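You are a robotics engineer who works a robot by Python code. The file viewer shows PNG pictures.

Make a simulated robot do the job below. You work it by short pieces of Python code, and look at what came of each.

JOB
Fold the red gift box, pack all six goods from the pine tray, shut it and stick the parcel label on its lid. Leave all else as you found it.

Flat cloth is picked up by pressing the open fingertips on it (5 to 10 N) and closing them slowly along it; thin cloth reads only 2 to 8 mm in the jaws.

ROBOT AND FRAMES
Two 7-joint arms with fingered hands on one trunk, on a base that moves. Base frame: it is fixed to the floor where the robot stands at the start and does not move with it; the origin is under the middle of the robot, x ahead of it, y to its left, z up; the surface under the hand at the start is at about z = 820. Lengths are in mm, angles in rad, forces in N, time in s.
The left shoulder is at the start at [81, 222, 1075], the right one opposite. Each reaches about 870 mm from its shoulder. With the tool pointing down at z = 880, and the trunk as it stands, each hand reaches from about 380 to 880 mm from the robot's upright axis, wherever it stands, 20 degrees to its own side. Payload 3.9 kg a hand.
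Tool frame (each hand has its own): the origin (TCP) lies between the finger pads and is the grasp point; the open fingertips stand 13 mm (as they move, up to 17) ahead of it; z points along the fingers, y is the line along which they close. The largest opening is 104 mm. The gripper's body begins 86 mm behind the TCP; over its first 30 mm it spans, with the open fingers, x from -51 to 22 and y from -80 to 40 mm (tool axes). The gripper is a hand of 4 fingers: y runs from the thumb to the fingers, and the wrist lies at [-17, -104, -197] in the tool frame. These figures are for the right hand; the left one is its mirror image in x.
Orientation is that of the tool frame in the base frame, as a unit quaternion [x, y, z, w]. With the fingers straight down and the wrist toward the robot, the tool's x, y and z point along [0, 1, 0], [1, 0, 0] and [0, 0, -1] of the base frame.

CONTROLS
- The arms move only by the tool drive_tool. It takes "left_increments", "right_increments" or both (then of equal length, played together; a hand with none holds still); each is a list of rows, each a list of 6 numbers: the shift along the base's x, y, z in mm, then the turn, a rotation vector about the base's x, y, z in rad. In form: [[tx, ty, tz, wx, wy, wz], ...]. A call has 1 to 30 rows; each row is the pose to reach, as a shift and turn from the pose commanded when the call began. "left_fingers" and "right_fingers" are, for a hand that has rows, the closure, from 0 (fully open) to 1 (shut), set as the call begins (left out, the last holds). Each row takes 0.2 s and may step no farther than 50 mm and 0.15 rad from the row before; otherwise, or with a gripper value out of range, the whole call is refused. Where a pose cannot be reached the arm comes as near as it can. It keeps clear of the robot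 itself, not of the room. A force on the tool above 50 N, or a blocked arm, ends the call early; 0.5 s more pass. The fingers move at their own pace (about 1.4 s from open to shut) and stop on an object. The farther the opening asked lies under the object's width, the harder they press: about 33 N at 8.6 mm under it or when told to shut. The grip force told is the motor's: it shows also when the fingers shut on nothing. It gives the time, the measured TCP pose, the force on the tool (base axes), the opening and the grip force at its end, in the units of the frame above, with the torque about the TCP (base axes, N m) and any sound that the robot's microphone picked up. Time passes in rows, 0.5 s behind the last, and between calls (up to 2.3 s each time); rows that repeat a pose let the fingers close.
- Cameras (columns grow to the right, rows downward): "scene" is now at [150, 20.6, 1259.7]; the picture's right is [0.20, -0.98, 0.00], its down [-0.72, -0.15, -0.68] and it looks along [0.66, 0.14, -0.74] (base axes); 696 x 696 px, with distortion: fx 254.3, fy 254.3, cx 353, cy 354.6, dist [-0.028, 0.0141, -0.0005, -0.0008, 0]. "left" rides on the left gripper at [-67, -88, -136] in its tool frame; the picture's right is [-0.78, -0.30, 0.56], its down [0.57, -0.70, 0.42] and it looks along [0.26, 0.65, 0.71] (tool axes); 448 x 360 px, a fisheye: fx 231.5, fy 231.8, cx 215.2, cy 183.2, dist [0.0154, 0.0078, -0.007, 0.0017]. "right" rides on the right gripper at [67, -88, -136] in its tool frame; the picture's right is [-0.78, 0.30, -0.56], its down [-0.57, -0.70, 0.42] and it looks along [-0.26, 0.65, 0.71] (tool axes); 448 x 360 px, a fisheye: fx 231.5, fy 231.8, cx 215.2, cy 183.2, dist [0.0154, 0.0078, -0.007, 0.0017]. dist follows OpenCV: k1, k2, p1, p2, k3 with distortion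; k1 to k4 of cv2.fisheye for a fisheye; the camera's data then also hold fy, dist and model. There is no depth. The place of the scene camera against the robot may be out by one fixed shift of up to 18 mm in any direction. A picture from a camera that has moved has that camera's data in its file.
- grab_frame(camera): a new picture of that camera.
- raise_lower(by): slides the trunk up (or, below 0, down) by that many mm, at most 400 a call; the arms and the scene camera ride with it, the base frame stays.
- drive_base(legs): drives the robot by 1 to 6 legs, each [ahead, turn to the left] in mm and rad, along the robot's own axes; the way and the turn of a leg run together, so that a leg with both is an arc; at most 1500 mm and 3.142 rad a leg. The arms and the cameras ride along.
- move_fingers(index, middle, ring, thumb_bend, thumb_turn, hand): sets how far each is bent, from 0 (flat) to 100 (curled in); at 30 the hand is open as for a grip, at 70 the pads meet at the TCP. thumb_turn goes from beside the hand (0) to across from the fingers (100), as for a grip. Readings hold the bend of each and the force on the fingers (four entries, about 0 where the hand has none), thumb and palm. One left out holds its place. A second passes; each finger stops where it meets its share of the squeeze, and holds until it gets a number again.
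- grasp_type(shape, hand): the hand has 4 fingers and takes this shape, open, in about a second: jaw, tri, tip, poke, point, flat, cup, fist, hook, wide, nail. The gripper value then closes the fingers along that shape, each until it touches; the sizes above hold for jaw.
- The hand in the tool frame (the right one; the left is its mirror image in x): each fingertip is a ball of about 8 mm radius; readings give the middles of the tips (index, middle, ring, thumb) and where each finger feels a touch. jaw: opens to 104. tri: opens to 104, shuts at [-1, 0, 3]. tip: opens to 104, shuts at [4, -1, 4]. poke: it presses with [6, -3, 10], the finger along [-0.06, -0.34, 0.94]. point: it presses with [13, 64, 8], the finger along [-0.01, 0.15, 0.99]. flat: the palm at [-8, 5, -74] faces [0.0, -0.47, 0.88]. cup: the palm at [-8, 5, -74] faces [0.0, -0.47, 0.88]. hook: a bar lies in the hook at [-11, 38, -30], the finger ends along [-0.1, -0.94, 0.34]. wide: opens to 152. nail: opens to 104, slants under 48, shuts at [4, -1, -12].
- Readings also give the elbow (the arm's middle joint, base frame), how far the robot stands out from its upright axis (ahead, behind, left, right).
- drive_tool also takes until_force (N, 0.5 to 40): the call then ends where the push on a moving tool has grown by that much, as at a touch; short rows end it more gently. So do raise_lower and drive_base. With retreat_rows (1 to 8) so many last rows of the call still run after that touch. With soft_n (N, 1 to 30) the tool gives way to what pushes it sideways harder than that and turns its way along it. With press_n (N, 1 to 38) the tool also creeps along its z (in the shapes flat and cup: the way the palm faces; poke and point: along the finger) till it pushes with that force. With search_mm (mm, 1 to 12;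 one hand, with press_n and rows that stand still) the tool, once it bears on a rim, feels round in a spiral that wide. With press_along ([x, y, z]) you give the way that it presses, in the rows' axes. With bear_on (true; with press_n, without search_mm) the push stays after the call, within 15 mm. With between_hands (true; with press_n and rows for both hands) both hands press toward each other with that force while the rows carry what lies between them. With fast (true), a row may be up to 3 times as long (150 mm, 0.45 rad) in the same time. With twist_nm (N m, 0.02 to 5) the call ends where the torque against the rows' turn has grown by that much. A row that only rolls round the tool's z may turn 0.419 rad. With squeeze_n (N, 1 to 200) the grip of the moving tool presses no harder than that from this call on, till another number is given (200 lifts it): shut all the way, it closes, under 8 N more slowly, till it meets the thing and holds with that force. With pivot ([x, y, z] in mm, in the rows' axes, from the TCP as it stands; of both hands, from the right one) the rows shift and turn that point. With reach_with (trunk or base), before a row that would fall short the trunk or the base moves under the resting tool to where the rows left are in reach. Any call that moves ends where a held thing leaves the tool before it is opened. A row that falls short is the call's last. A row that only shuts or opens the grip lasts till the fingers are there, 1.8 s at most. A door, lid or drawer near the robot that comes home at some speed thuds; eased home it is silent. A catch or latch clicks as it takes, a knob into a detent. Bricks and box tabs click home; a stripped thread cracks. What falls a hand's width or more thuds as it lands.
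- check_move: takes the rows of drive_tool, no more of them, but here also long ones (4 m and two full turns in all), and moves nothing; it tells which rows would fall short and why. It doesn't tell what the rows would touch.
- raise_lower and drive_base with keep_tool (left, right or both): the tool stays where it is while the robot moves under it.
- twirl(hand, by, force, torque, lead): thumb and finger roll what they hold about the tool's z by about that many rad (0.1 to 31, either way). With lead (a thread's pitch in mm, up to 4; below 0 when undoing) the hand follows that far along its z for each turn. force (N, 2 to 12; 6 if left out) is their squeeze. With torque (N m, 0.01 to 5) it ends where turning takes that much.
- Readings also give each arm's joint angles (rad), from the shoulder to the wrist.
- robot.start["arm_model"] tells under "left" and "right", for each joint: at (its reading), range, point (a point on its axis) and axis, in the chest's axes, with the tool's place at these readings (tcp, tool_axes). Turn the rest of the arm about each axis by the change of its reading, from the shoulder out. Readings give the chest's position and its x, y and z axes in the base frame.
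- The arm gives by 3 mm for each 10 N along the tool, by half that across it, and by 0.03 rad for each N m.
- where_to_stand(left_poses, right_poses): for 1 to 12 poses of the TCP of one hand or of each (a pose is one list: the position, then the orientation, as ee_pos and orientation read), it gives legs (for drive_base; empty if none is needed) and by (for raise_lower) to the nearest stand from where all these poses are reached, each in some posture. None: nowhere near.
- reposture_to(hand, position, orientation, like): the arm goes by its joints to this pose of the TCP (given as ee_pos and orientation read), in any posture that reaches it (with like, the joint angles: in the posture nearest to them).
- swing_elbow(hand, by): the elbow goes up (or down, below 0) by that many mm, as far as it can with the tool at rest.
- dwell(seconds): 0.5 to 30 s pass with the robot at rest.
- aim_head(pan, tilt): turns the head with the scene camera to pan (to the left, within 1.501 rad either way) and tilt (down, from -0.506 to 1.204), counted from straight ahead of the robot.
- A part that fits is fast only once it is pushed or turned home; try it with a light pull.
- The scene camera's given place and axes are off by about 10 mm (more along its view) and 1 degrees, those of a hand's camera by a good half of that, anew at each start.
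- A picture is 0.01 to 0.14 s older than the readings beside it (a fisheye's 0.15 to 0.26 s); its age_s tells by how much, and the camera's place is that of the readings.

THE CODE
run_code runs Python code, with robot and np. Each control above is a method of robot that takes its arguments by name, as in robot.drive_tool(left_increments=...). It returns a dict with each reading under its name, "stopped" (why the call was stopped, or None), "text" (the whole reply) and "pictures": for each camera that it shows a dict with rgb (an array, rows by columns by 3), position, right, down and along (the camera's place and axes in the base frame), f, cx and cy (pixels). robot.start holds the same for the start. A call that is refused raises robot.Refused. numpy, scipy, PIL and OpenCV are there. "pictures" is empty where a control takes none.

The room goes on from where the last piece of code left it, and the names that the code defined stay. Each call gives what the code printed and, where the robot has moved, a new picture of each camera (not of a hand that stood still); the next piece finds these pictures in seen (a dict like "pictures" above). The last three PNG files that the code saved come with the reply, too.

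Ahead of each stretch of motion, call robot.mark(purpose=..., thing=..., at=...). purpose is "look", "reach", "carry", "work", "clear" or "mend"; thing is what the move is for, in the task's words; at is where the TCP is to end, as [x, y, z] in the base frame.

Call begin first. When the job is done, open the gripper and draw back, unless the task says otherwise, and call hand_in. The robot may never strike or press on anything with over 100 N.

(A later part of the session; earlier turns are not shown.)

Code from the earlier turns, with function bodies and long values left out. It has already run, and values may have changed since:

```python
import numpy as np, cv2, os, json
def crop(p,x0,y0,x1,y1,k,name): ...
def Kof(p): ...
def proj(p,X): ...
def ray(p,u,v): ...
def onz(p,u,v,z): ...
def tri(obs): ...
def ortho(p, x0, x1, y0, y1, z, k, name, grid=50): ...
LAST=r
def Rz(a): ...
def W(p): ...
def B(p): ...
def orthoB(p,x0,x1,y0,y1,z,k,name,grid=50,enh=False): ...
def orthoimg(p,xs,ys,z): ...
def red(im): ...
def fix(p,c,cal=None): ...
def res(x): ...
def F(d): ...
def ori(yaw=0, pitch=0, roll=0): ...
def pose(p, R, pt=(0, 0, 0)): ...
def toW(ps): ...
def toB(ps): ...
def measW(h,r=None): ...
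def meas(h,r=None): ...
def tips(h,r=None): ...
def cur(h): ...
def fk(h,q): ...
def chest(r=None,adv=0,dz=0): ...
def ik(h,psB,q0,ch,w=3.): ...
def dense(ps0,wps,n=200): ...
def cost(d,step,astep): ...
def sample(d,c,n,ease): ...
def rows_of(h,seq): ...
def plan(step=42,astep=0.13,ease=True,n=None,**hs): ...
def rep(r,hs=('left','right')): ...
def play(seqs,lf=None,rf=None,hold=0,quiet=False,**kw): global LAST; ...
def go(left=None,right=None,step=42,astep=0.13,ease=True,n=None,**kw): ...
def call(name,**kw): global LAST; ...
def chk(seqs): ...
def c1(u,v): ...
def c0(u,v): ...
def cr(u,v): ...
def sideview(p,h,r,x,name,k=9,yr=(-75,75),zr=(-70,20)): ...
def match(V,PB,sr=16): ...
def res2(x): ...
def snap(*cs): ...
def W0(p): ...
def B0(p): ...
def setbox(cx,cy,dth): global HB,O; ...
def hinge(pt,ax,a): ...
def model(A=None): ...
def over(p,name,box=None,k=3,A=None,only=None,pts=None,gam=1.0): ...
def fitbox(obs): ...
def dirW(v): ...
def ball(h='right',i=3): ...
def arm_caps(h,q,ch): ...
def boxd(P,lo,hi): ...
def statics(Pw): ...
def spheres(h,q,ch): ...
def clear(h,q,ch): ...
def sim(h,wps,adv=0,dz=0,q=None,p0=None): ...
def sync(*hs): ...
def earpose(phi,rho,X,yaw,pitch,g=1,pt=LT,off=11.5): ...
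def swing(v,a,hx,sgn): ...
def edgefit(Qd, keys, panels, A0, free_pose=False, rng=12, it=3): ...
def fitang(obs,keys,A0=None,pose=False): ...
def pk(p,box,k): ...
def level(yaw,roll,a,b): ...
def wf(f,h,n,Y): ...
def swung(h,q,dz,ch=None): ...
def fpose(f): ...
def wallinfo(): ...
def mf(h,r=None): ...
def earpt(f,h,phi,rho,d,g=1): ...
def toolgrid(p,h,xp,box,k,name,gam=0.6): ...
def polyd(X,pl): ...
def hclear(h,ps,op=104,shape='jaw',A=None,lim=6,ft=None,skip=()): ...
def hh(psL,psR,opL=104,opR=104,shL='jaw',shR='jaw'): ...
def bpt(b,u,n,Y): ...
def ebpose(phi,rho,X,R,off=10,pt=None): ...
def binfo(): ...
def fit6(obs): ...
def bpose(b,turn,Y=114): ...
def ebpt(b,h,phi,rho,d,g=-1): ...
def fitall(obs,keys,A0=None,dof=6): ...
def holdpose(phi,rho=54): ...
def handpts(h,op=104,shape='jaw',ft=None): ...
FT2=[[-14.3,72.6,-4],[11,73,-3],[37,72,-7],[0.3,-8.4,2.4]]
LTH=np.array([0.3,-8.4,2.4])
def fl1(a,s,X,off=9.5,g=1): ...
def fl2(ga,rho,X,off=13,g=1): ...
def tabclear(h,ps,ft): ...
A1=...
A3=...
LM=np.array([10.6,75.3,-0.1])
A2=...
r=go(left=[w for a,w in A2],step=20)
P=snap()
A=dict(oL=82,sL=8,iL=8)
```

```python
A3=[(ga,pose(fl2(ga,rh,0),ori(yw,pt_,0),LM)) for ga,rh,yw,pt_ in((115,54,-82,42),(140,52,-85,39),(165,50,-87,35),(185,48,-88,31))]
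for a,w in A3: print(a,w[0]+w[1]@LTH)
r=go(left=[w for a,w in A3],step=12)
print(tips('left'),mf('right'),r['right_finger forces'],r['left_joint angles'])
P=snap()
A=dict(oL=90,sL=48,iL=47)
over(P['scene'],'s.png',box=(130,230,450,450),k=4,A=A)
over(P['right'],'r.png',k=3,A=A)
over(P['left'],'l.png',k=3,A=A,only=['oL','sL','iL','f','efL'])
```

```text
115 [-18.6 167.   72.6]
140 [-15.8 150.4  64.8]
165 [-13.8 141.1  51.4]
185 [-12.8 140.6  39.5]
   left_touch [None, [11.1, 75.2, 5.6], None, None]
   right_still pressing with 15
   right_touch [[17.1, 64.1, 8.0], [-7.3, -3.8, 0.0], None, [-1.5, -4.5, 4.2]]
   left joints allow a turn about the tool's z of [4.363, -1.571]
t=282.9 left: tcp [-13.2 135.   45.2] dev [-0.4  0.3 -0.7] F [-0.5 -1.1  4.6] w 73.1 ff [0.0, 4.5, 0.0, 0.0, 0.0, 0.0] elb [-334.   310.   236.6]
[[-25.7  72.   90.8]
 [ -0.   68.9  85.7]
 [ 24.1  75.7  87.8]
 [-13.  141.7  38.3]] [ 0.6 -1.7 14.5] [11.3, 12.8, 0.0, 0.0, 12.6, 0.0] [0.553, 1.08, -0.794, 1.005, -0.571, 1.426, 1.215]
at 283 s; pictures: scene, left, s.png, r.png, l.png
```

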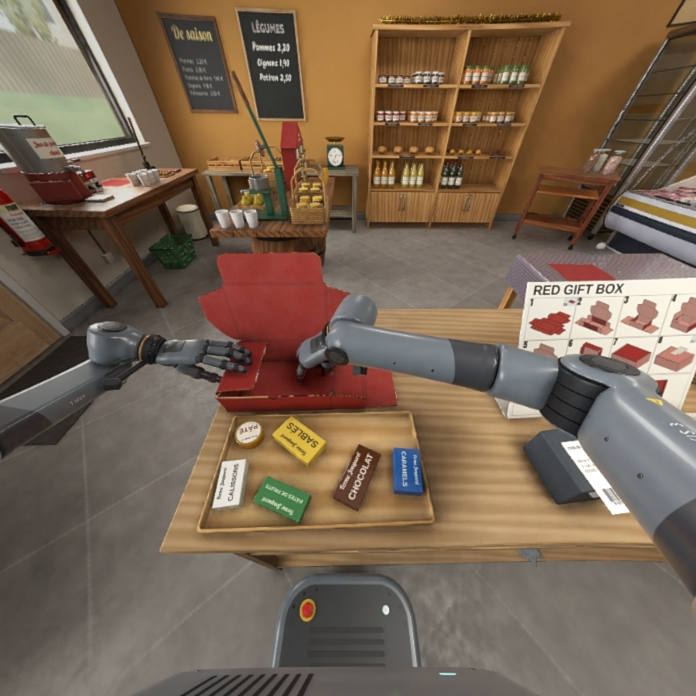

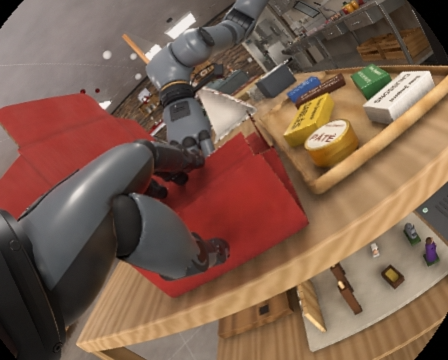

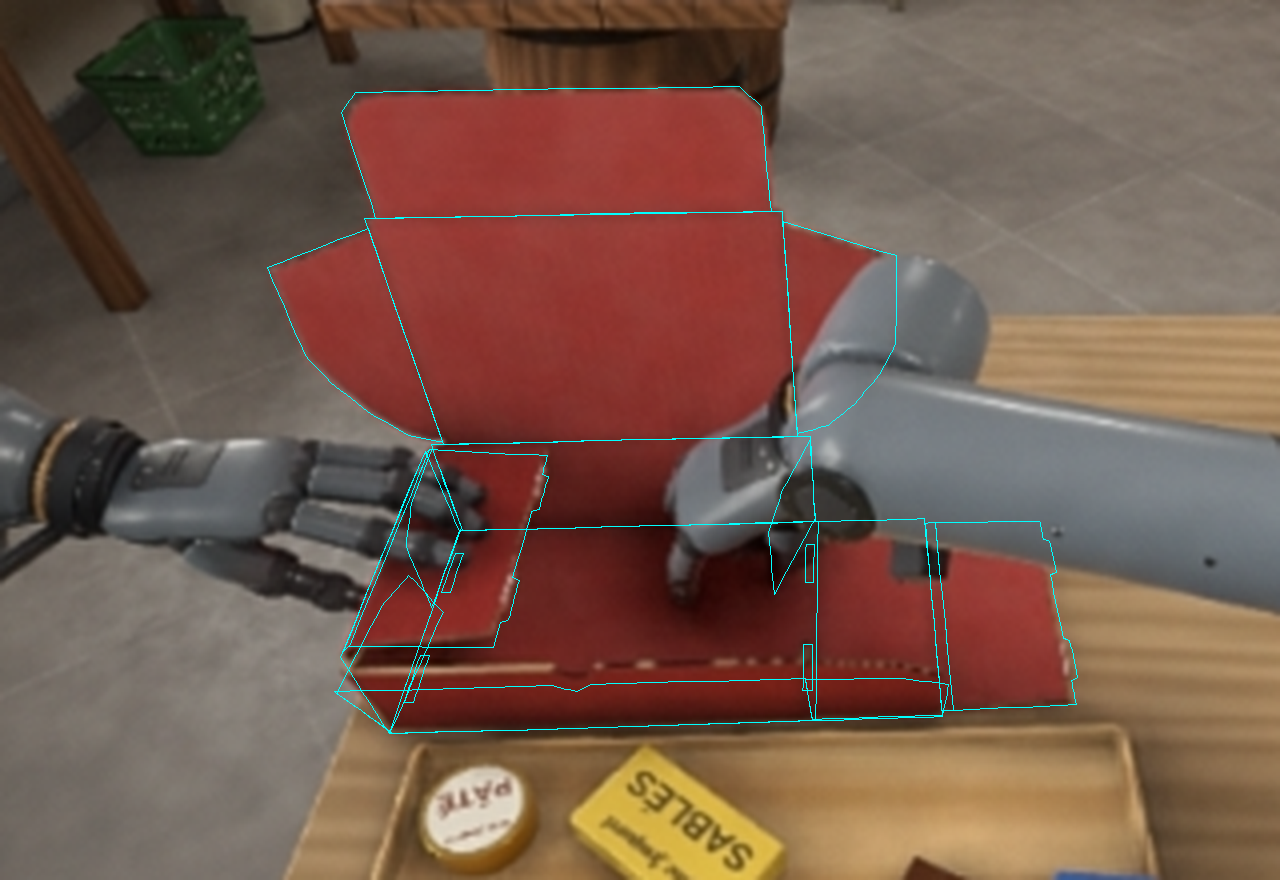

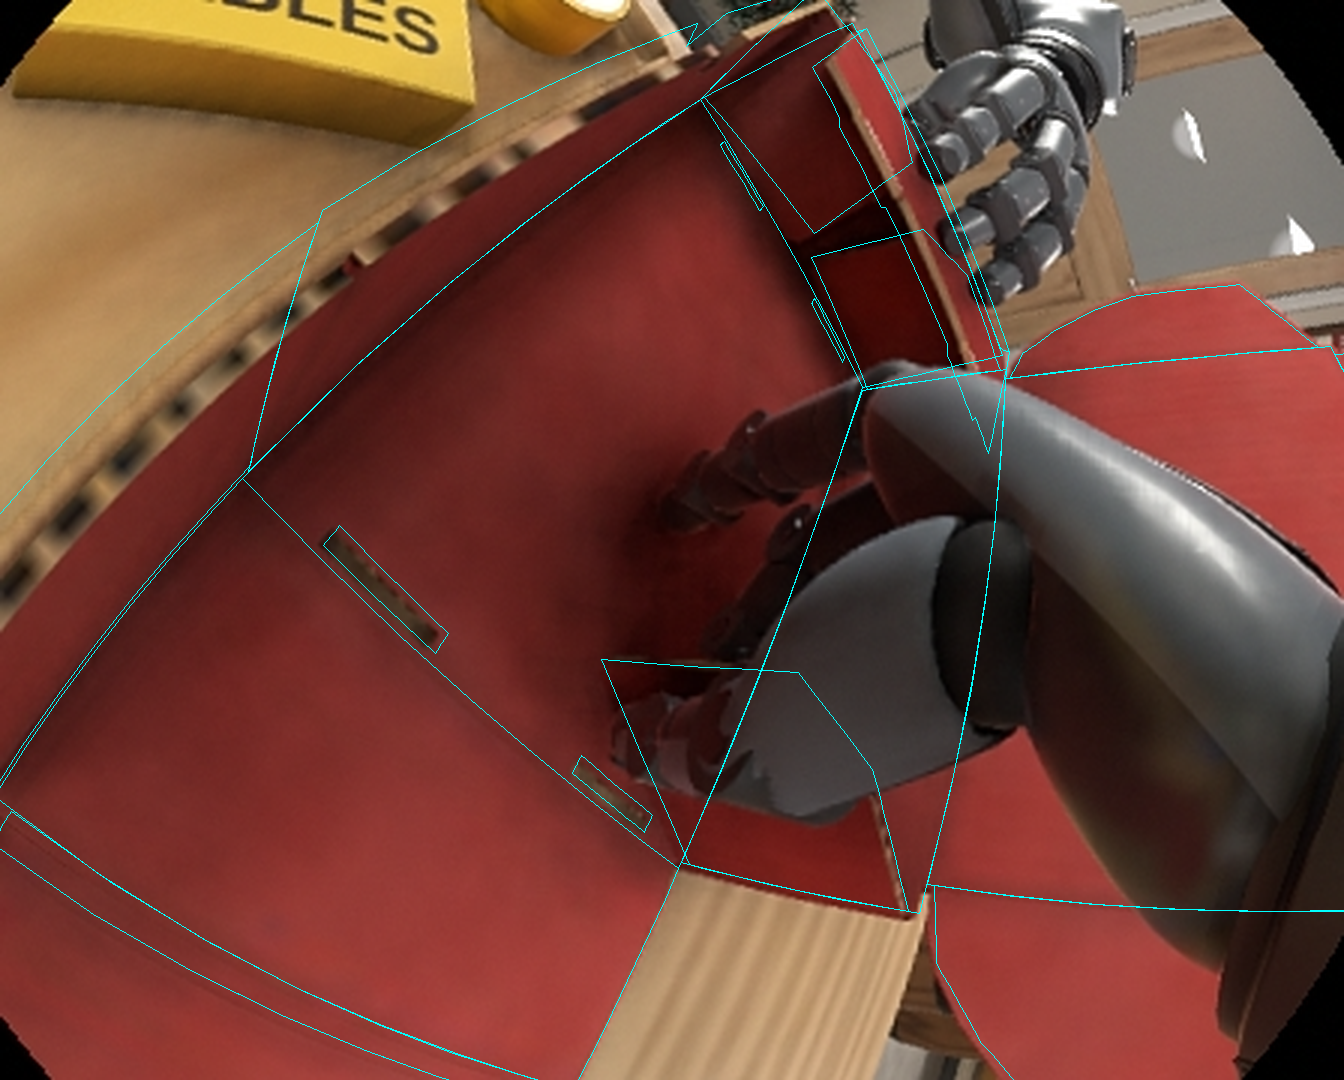

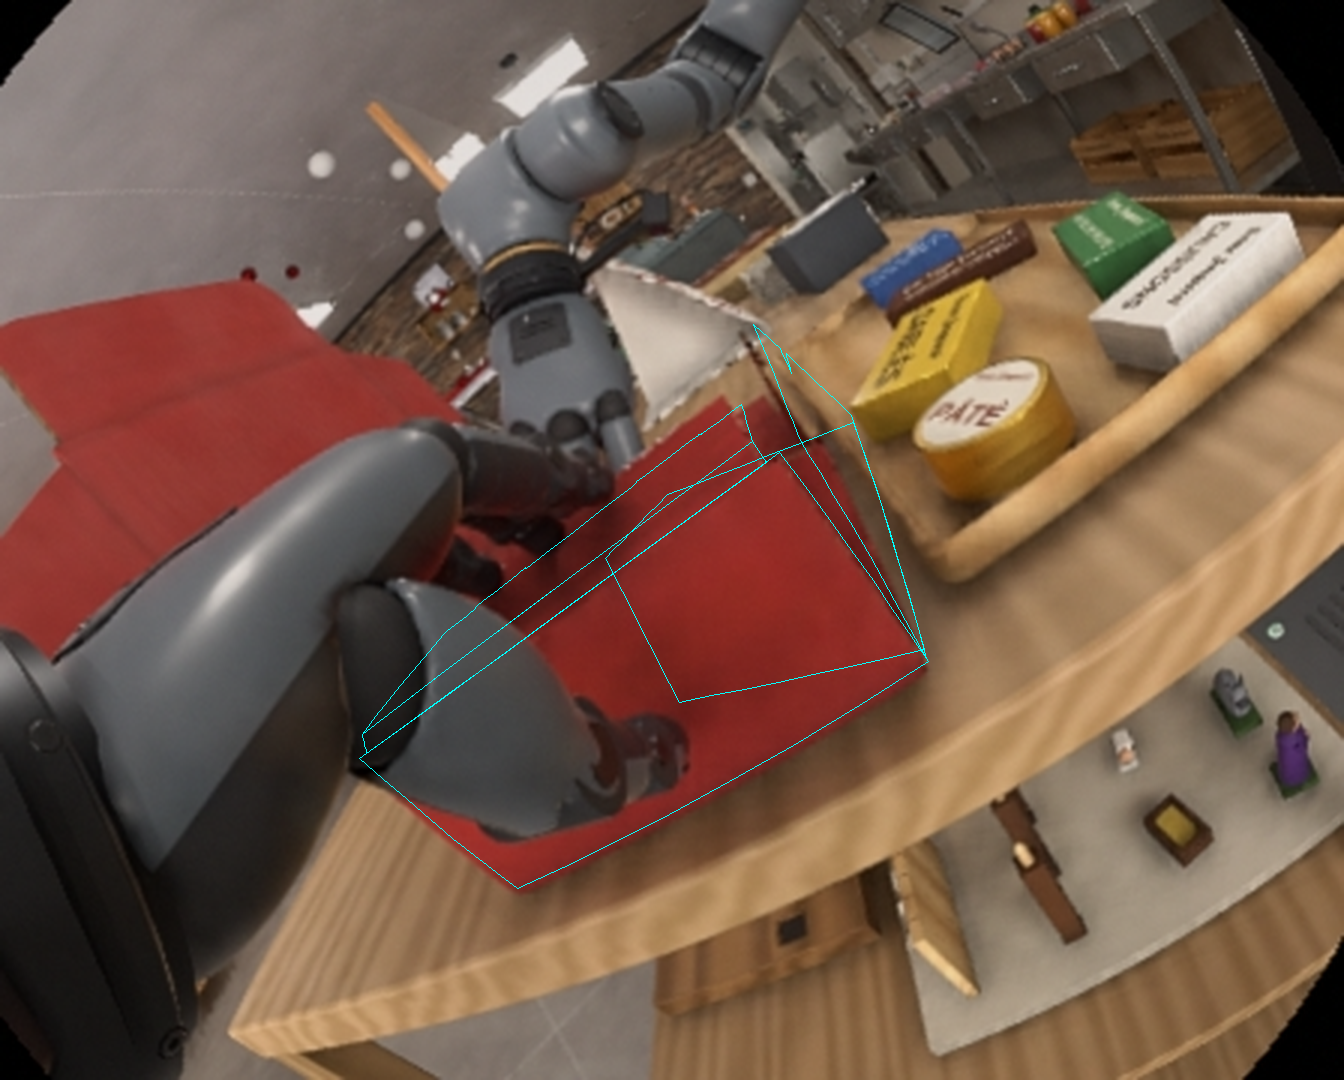

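```python
LTH=np.array(LAST['left_fingertips'][3])
w=pose([-10,132.5,35],ori(-89,27,0),LTH)
r=go(left=[w],step=5,squeeze_n=200); print(tips('left'))
r=call('move_fingers',hand='left',index=46,middle=46,ring=46); rep(r,['left']); print(r['left_bend'],tips('left'),mf('right'),r['right_finger forces'])
P=snap()
A=dict(oL=90,sL=70,iL=70,f=86)
over(P['scene'],'s.png',box=(170,280,400,440),k=5,A=A)
over(P['right'],'r.png',box=(180,0,400,160),k=6,A=A)
over(P['left'],'l.png',k=3,A=A,only=['oL','sL','iL','f','efL'])
```

```text
left_touch [[-14.7, 69.7, 1.3], [10.8, 77.5, 5.4], [36.2, 70.4, 1.3], None]
   right_still pressing with 15
   right_touch [[17.2, 63.7, 8.1], [-8.1, -3.4, 0.0], None, [-2.5, -4.6, 4.0]]
   left joints allow a turn about the tool's z of [4.538, -1.396]
t=284.5 left: tcp [ -9.3 127.8  40.6] dev [ 1.   2.5 -0.8] F [0.2 1.8 4.5] w 68.8 ff [2.2, 1.7, 0.5, 0.0, 0.0, 0.1] elb [-331.4  311.9  239.8]
[[-22.8  63.4  77.9]
 [  3.2  57.   76.9]
 [ 27.5  65.3  79. ]
 [ -9.  134.9  34.2]]
   left_mean force [0.44, -0.53, 2.62]
   left_touch [None, [11.0, 29.7, 8.7], [33.2, 29.0, 3.5], [-0.3, -0.9, 5.4]]
   right_mean force [-1.57, -2.48, 15.07]
   right_still pressing with 15
   right_touch [[16.6, 64.5, 7.9], [-6.9, -3.7, 0.6], None, [-2.2, -5.5, 4.7]]
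t=286.6 left: tcp [ -9.1 126.8  41. ] dev [ 1.2  1.5 -0.4] F [-0.9 -1.2  0.8] w 52.7 ff [0.0, 1.2, 1.5, 0.1, 1.8, 0.1] elb [-330.   310.8  245.1]
[31.0, 47.0, 48.0, 71.0, 100.0] [[-20.7  73.6  64.2]
 [  2.5  91.8  50.4]
 [ 25.5  95.   54.3]
 [ -9.6 133.7  35.7]] [-0.9 -2.8 15.1] [12.1, 12.6, 0.0, 0.0, 12.3, 0.0]
at 287 s; pictures: scene, left, s.png, r.png, l.png
```

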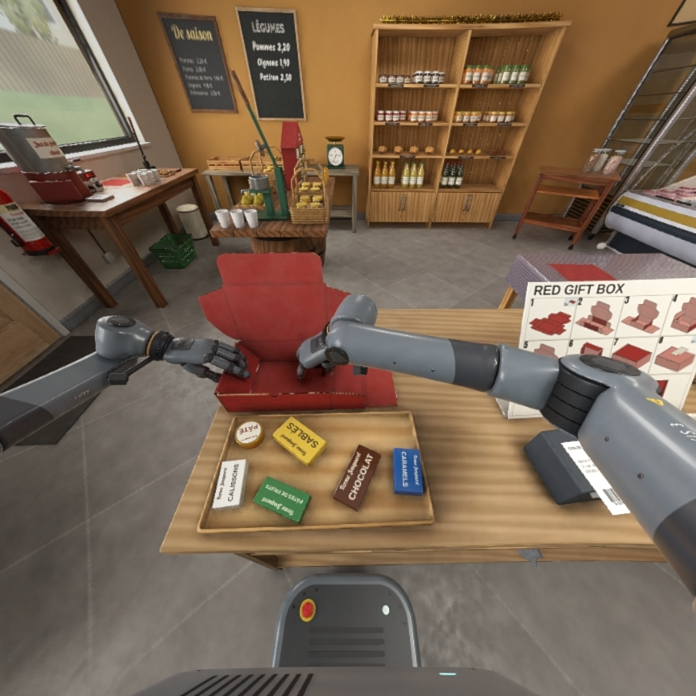

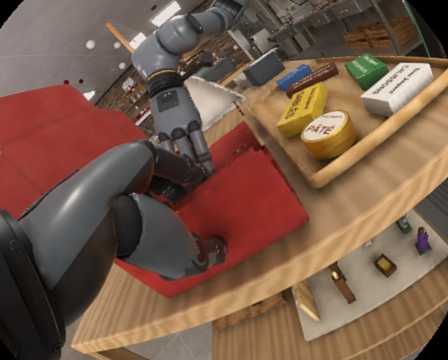

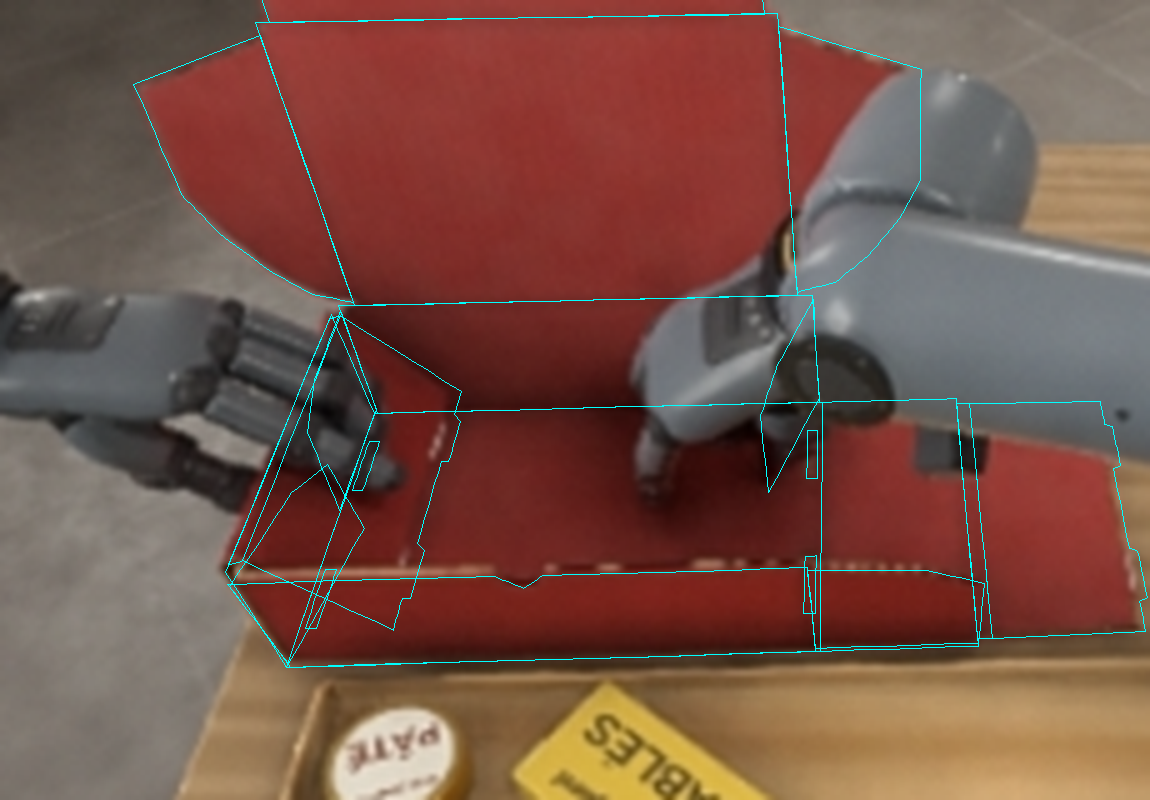

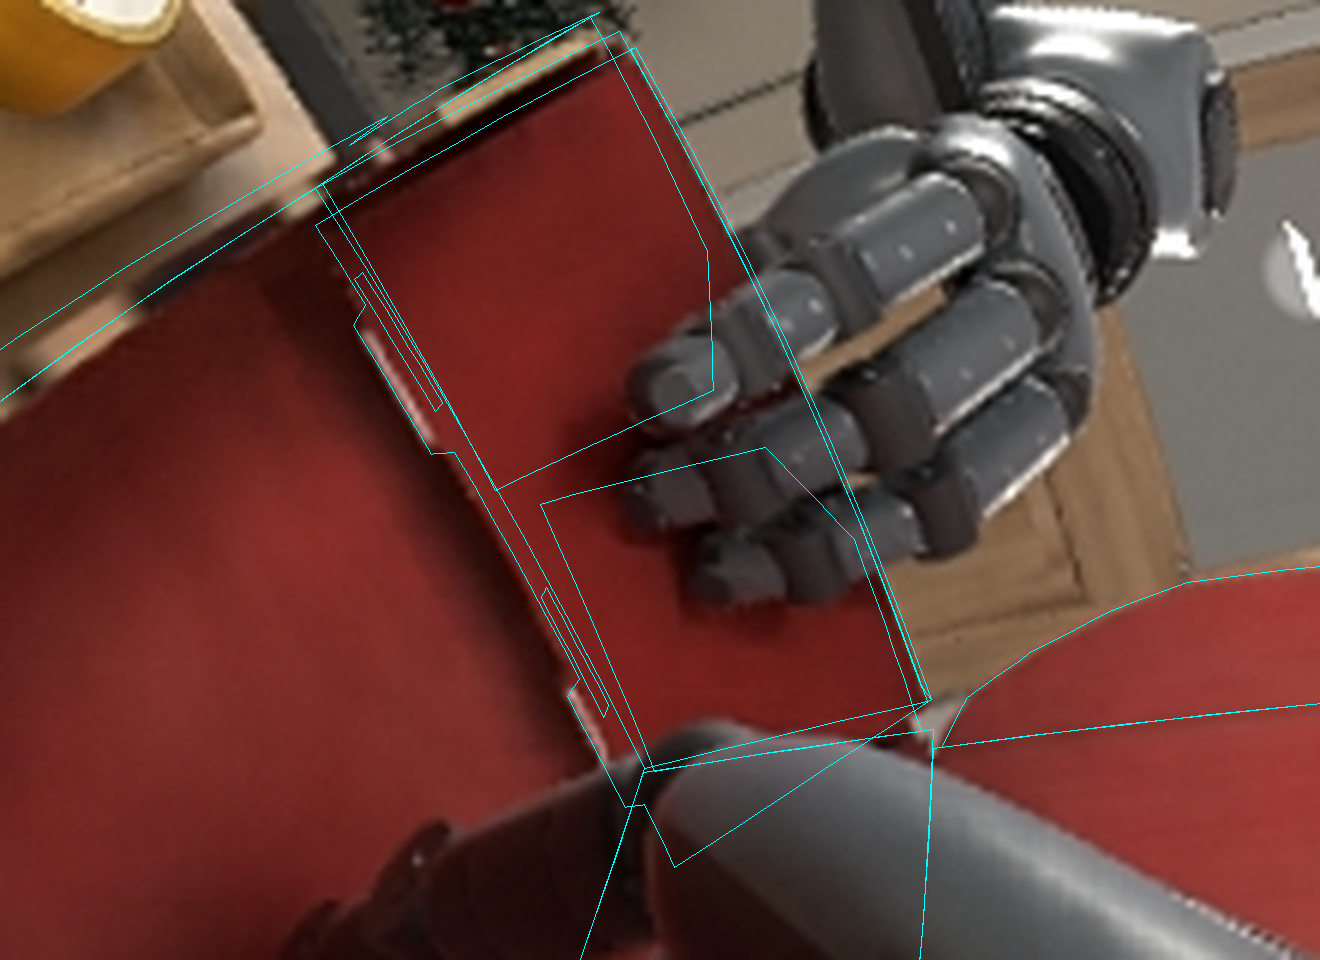

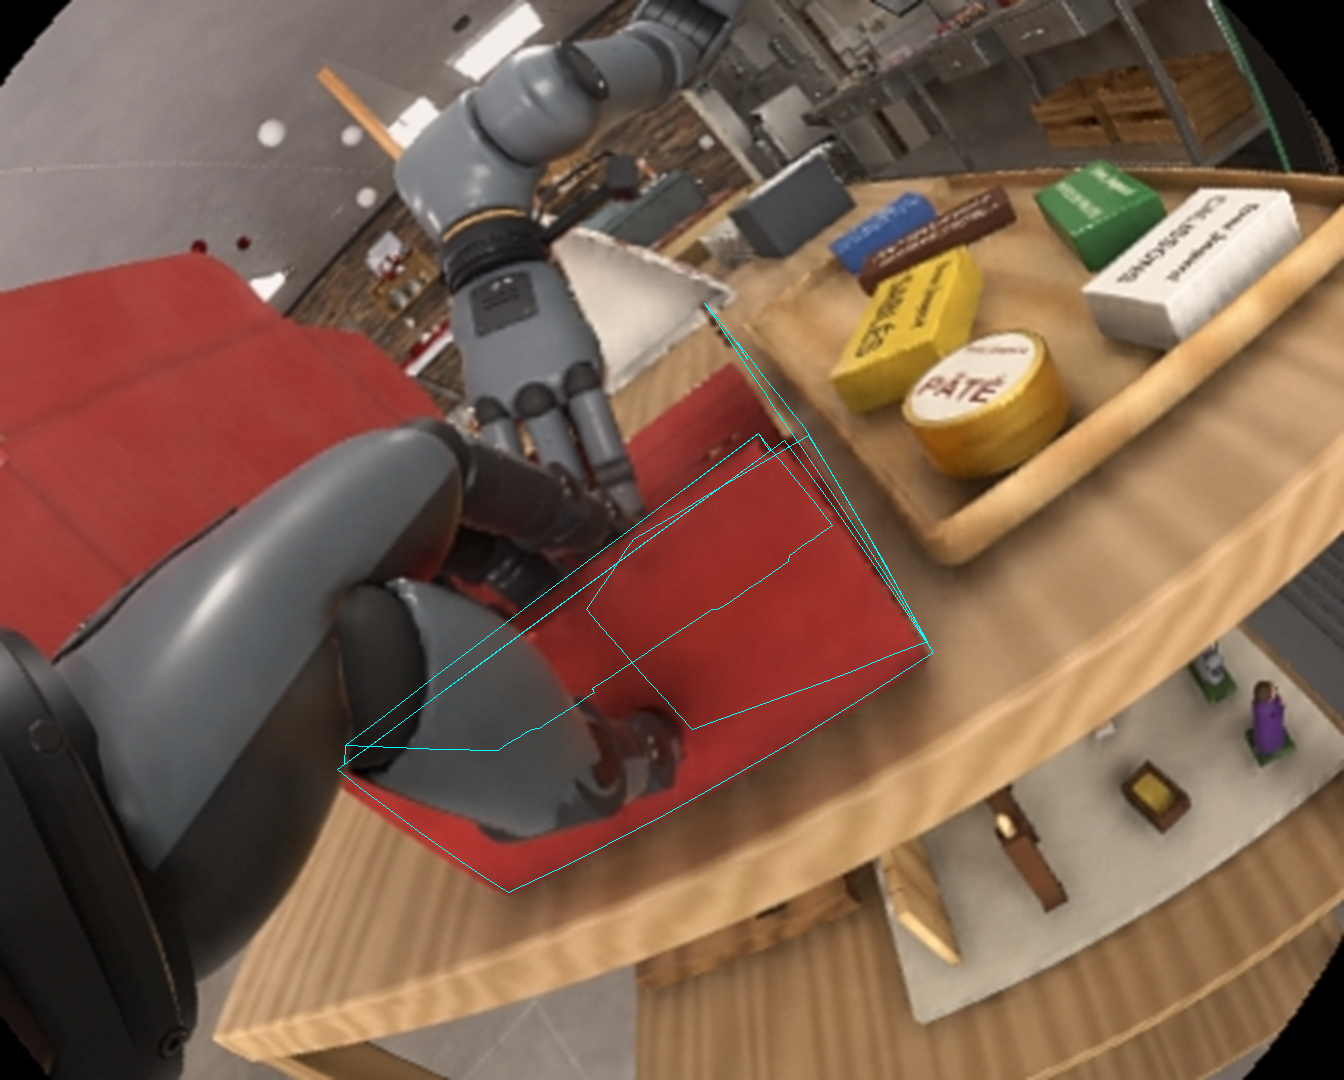

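```python
ws=[pose([-9,131.5,z],ori(-90,pt_,0),LTH) for z,pt_ in((36,18),(38,9),(40,1))]
sim('left',ws[-1:])
r=go(left=ws,step=8,astep=0.09); print(tips('left'),r['left_bend'])
r=call('move_fingers',hand='left',index=70,middle=70,ring=70); rep(r,['left']); print(r['left_bend'],tips('left'),mf('right'),r['right_finger forces'])
print([l for l in r['text'].split('\n') if 'sound' in l or 'click' in l])
P=snap()
A=dict(oL=90,sL=88,iL=88,f=88)
over(P['scene'],'s.png',box=(170,280,400,440),k=5,A=A)
over(P['right'],'r.png',box=(180,0,400,160),k=6,A=A,only=['iL','slot*'])
```

```text
left [ -9.4 122.2  42.6] err 0.0/0.0 q [0.76, 1.21, -0.96, 1.26, -1.0, 1.23, 1.57] elb0 [-426.   480.3  292.1] {}
   left_touch [None, [11.0, 28.8, 10.0], [31.9, 26.9, 6.2], [1.2, -0.8, 2.2]]
   right_still pressing with 15
   right_touch [[17.4, 64.0, 7.9], [-7.1, -3.6, -0.1], None, [-1.4, -4.2, 4.1]]
   left joints allow a turn about the tool's z of [4.887, -1.047]
t=289.1 left: tcp [ -9.2 123.4  41.2] dev [ 0.2  1.2 -1.4] F [0.5 0.2 1.2] w 53.4 ff [0.0, 1.4, 0.5, 0.0, 1.1, 0.0] elb [-317.3  319.   292.1]
[[-22.   65.6  39.2]
 [  1.5  87.8  34.9]
 [ 22.   90.4  39.4]
 [ -8.7 132.4  39.1]] [31.0, 48.0, 50.0, 69.0, 100.0]
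   left_mean force [0.48, -0.53, 0.2]
   left_touch [[-7.6, 14.5, 6.5], None, None, [-0.1, -3.6, 2.3]]
   right_mean force [-1.8, -2.26, 14.94]
   right_still pressing with 15
   right_touch [[17.2, 64.1, 7.5], [-6.7, -2.7, 0.3], None, [-2.3, -4.7, 4.5]]
t=290.4 left: tcp [ -9.6 122.3  38.5] dev [-0.2  0.  -4.1] F [-1.5 -3.7  0.3] w 15.0 ff [6.0, 0.0, 0.2, 0.0, 3.4, 0.1] elb [-317.3  318.7  290.8]
[59.0, 60.0, 60.0, 68.0, 100.0] [[-18.2 103.7  32.9]
 [  0.9 101.5  36.3]
 [ 21.  102.6  37.7]
 [ -9.7 131.2  36. ]] [-1.1 -2.7 14.9] [11.4, 12.8, 0.1, 0.0, 12.5, 0.0]
[]
at 291 s; pictures: scene, left, s.png, r.png
```

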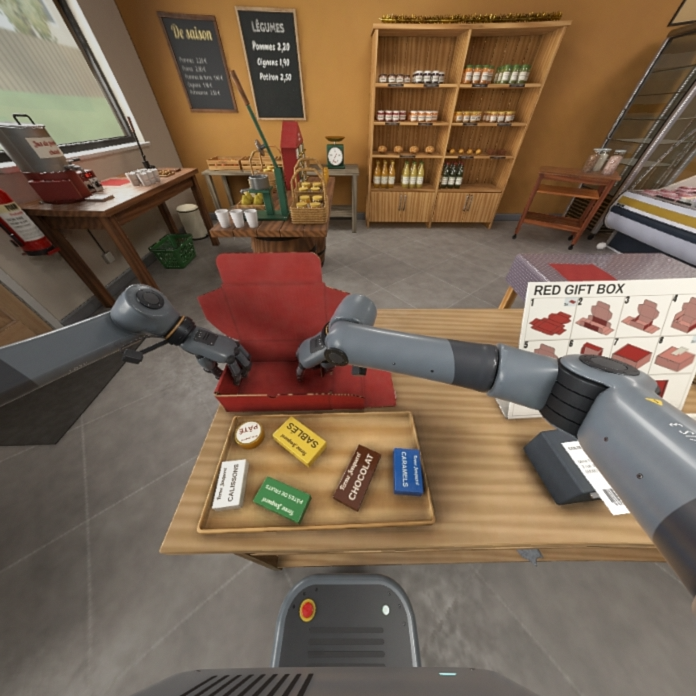

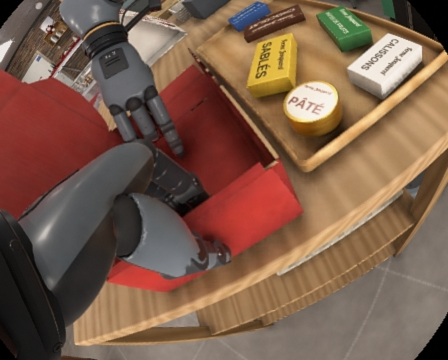

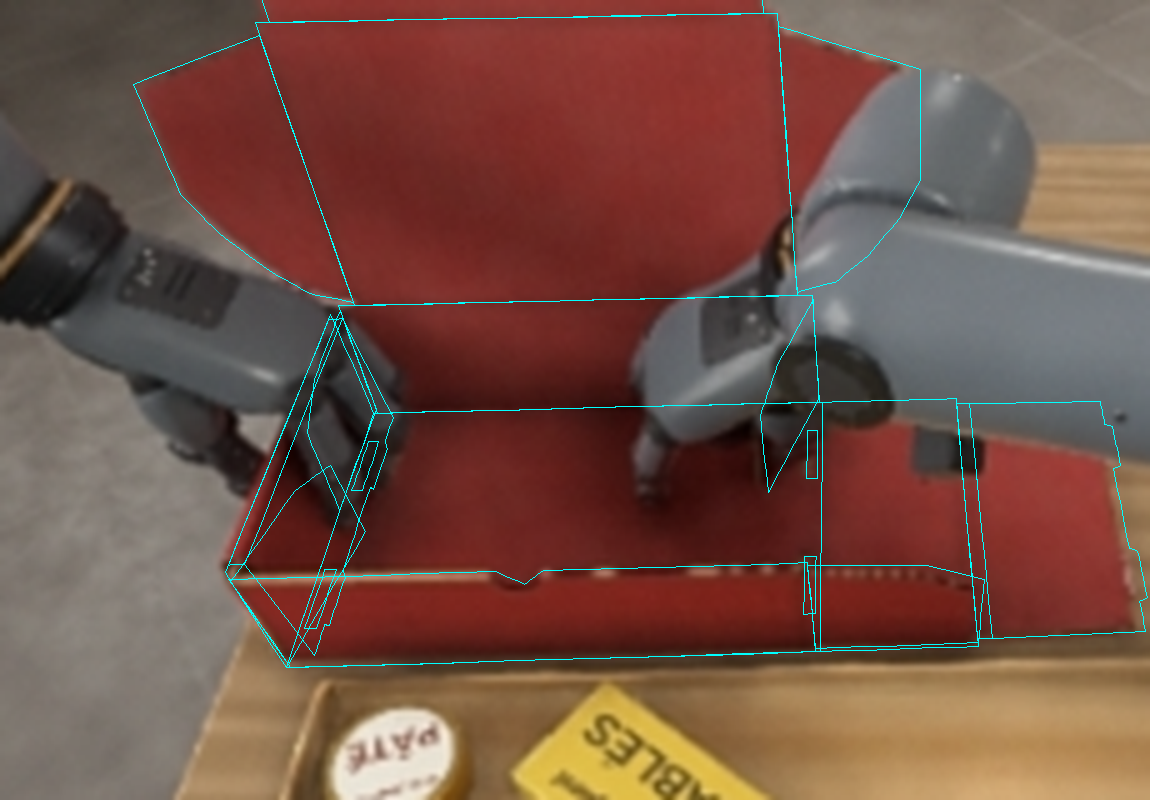

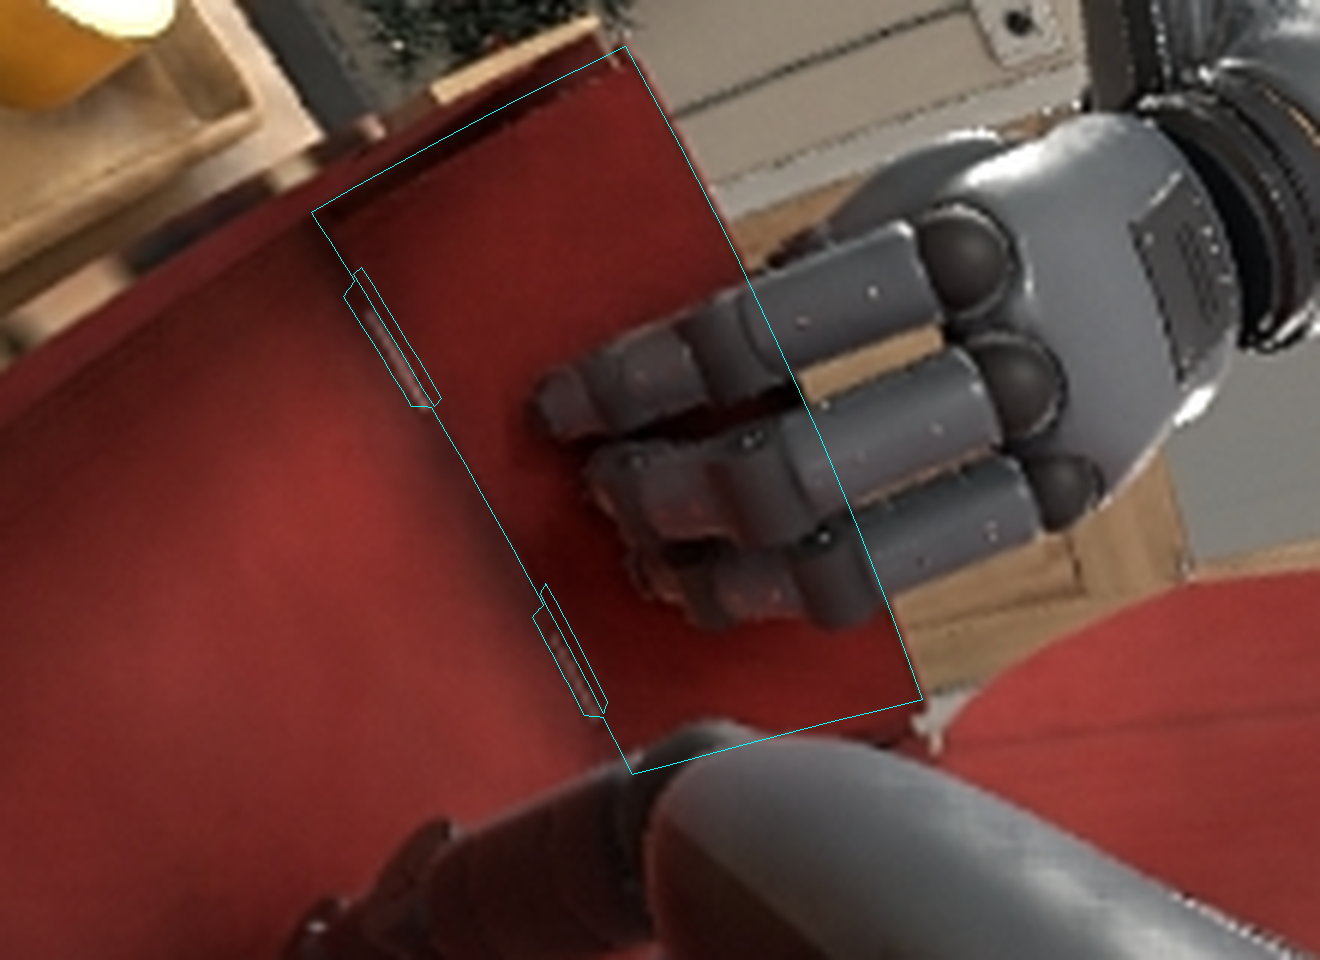

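```python
r=call('dwell',seconds=1.0); rep(r); print(r['left_bend'],tips('left'))
P=snap('right')
over(P['right'],'r.png',box=(210,0,360,150),k=8,A=A,only=['slot*'],gam=0.7)
```

```text
left_mean force [-1.2, -5.27, 0.11]
   left_touch [[-7.3, 5.5, 4.8], None, None, [1.4, -6.1, 4.6]]
   right_mean force [-0.42, 0.24, 14.23]
   right_still pressing with 15
   right_touch [[17.2, 65.4, 7.6], [-6.3, -2.6, -0.3], None, [-2.2, -5.2, 4.3]]
t=292.1 left: tcp [ -8.1 120.4  40. ] dev [ 1.3 -1.8 -2.6] F [ 0.3 -5.3 -0.7] w 9.7 ff [6.9, 0.1, 0.0, 0.0, 2.2, 0.0] elb [-317.3  318.7  290.8]
t=292.1 right: tcp [ 23.4 -95.4  26. ] dev [1.4 1.6 0.7] F [-1.3 -0.4 14.1] w 55.0 ff [10.6, 13.1, 0.0, 0.0, 12.9, 0.1] elb [-233.6 -455.5  257. ]
[67.0, 65.0, 62.0, 71.0, 100.0] [[-15.8 109.4  36.6]
 [  2.3 102.9  38.8]
 [ 23.  102.4  39.2]
 [ -7.4 132.6  35.3]]
at 292 s; pictures: scene, r.png
```

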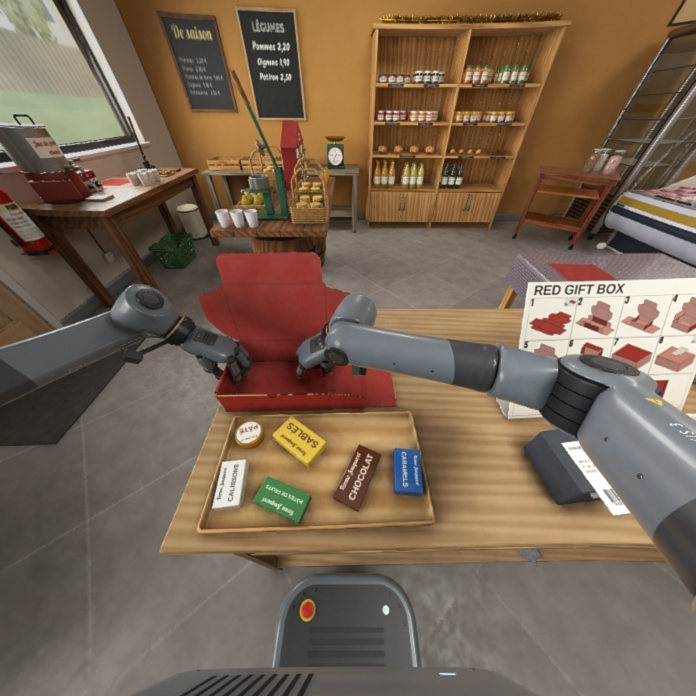

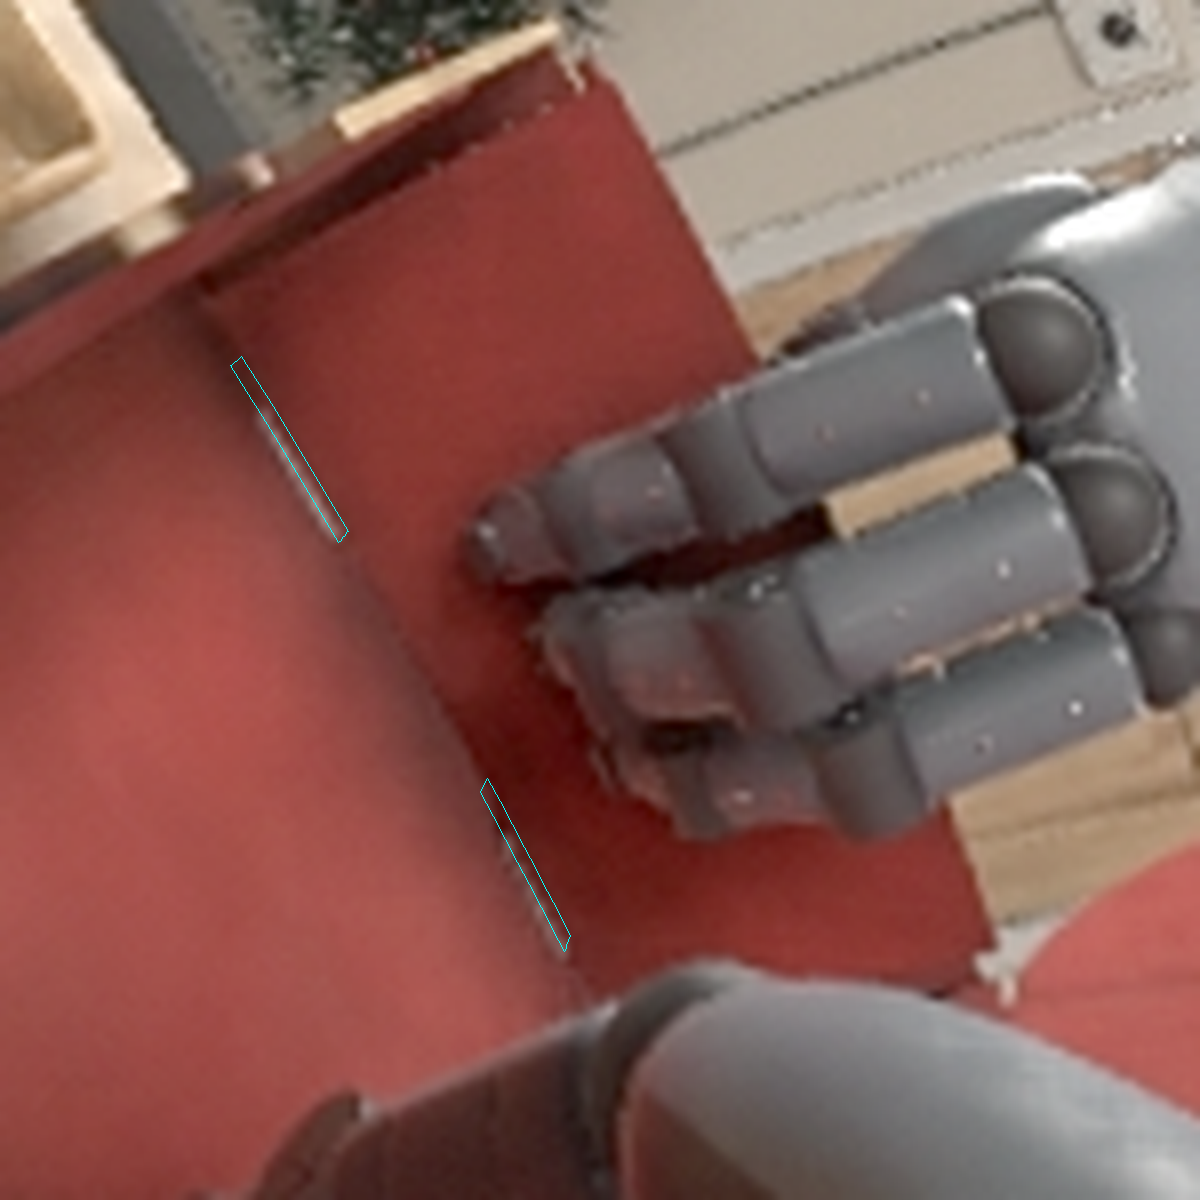

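```python
r=call('move_fingers',hand='left',index=76,middle=76,ring=76,thumb_bend=76); rep(r,['left']); print(r['left_bend'],tips('left'))
r=call('dwell',seconds=0.8); rep(r); print(r['left_bend'],tips('left'))
P=snap('right')
over(P['right'],'r.png',box=(210,0,360,150),k=8,A=A,only=['slot*'],gam=0.7)
```

```text
left_mean force [-1.52, -4.17, -1.36]
   left_touch [[-7.4, 2.6, 2.9], [10.8, 2.3, -2.0], [30.1, 1.8, -2.2], [-0.9, -6.7, 3.0]]
   right_mean force [-0.32, 0.45, 14.28]
   right_still pressing with 15
   right_touch [[16.5, 66.9, 7.1], [-6.6, -3.2, 0.3], None, [-2.2, -5.0, 4.2]]
t=293.0 left: tcp [-10.2 121.9  36.7] dev [-0.8 -0.3 -5.9] F [-1.3 -5.5 -2.3] w 6.7 ff [5.1, 9.7, 10.3, 0.0, 19.7, 0.0] elb [-315.7  316.1  289.3]
[70.0, 72.0, 71.0, 67.0, 100.0] [[-17.3 114.6  33.8]
 [  0.5 113.5  37.9]
 [ 19.8 113.7  39.4]
 [-10.3 133.7  33.1]]
   left_mean force [-2.26, -4.48, -1.32]
   left_touch [[-8.3, 1.2, 2.9], [10.6, 1.8, -1.5], [29.9, 2.2, -2.4], [0.4, -7.5, 3.0]]
   right_mean force [-0.04, 1.74, 13.46]
   right_still pressing with 15
   right_touch [[17.4, 66.8, 7.1], [-7.2, -2.8, 0.3], None, [-2.1, -5.0, 3.7]]
t=293.8 left: tcp [-10.4 121.8  36.8] dev [-1.  -0.5 -5.8] F [-0.4 -4.6 -0.6] w 6.8 ff [4.9, 9.7, 10.7, 0.0, 20.6, 0.1] elb [-318.9  318.2  291.3]
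t=293.8 right: tcp [ 23.1 -95.   24.4] dev [ 1.1  2.1 -0.9] F [-0.6  0.7 13.3] w 56.4 ff [8.8, 13.6, 0.1, 0.1, 13.1, 0.1] elb [-236.6 -453.3  256. ]
[70.0, 72.0, 71.0, 67.0, 100.0] [[-17.5 114.4  33.9]
 [  0.9 114.7  38.6]
 [ 19.6 113.6  39.2]
 [-10.6 133.6  33.3]]
at 294 s; pictures: scene, r.png
```

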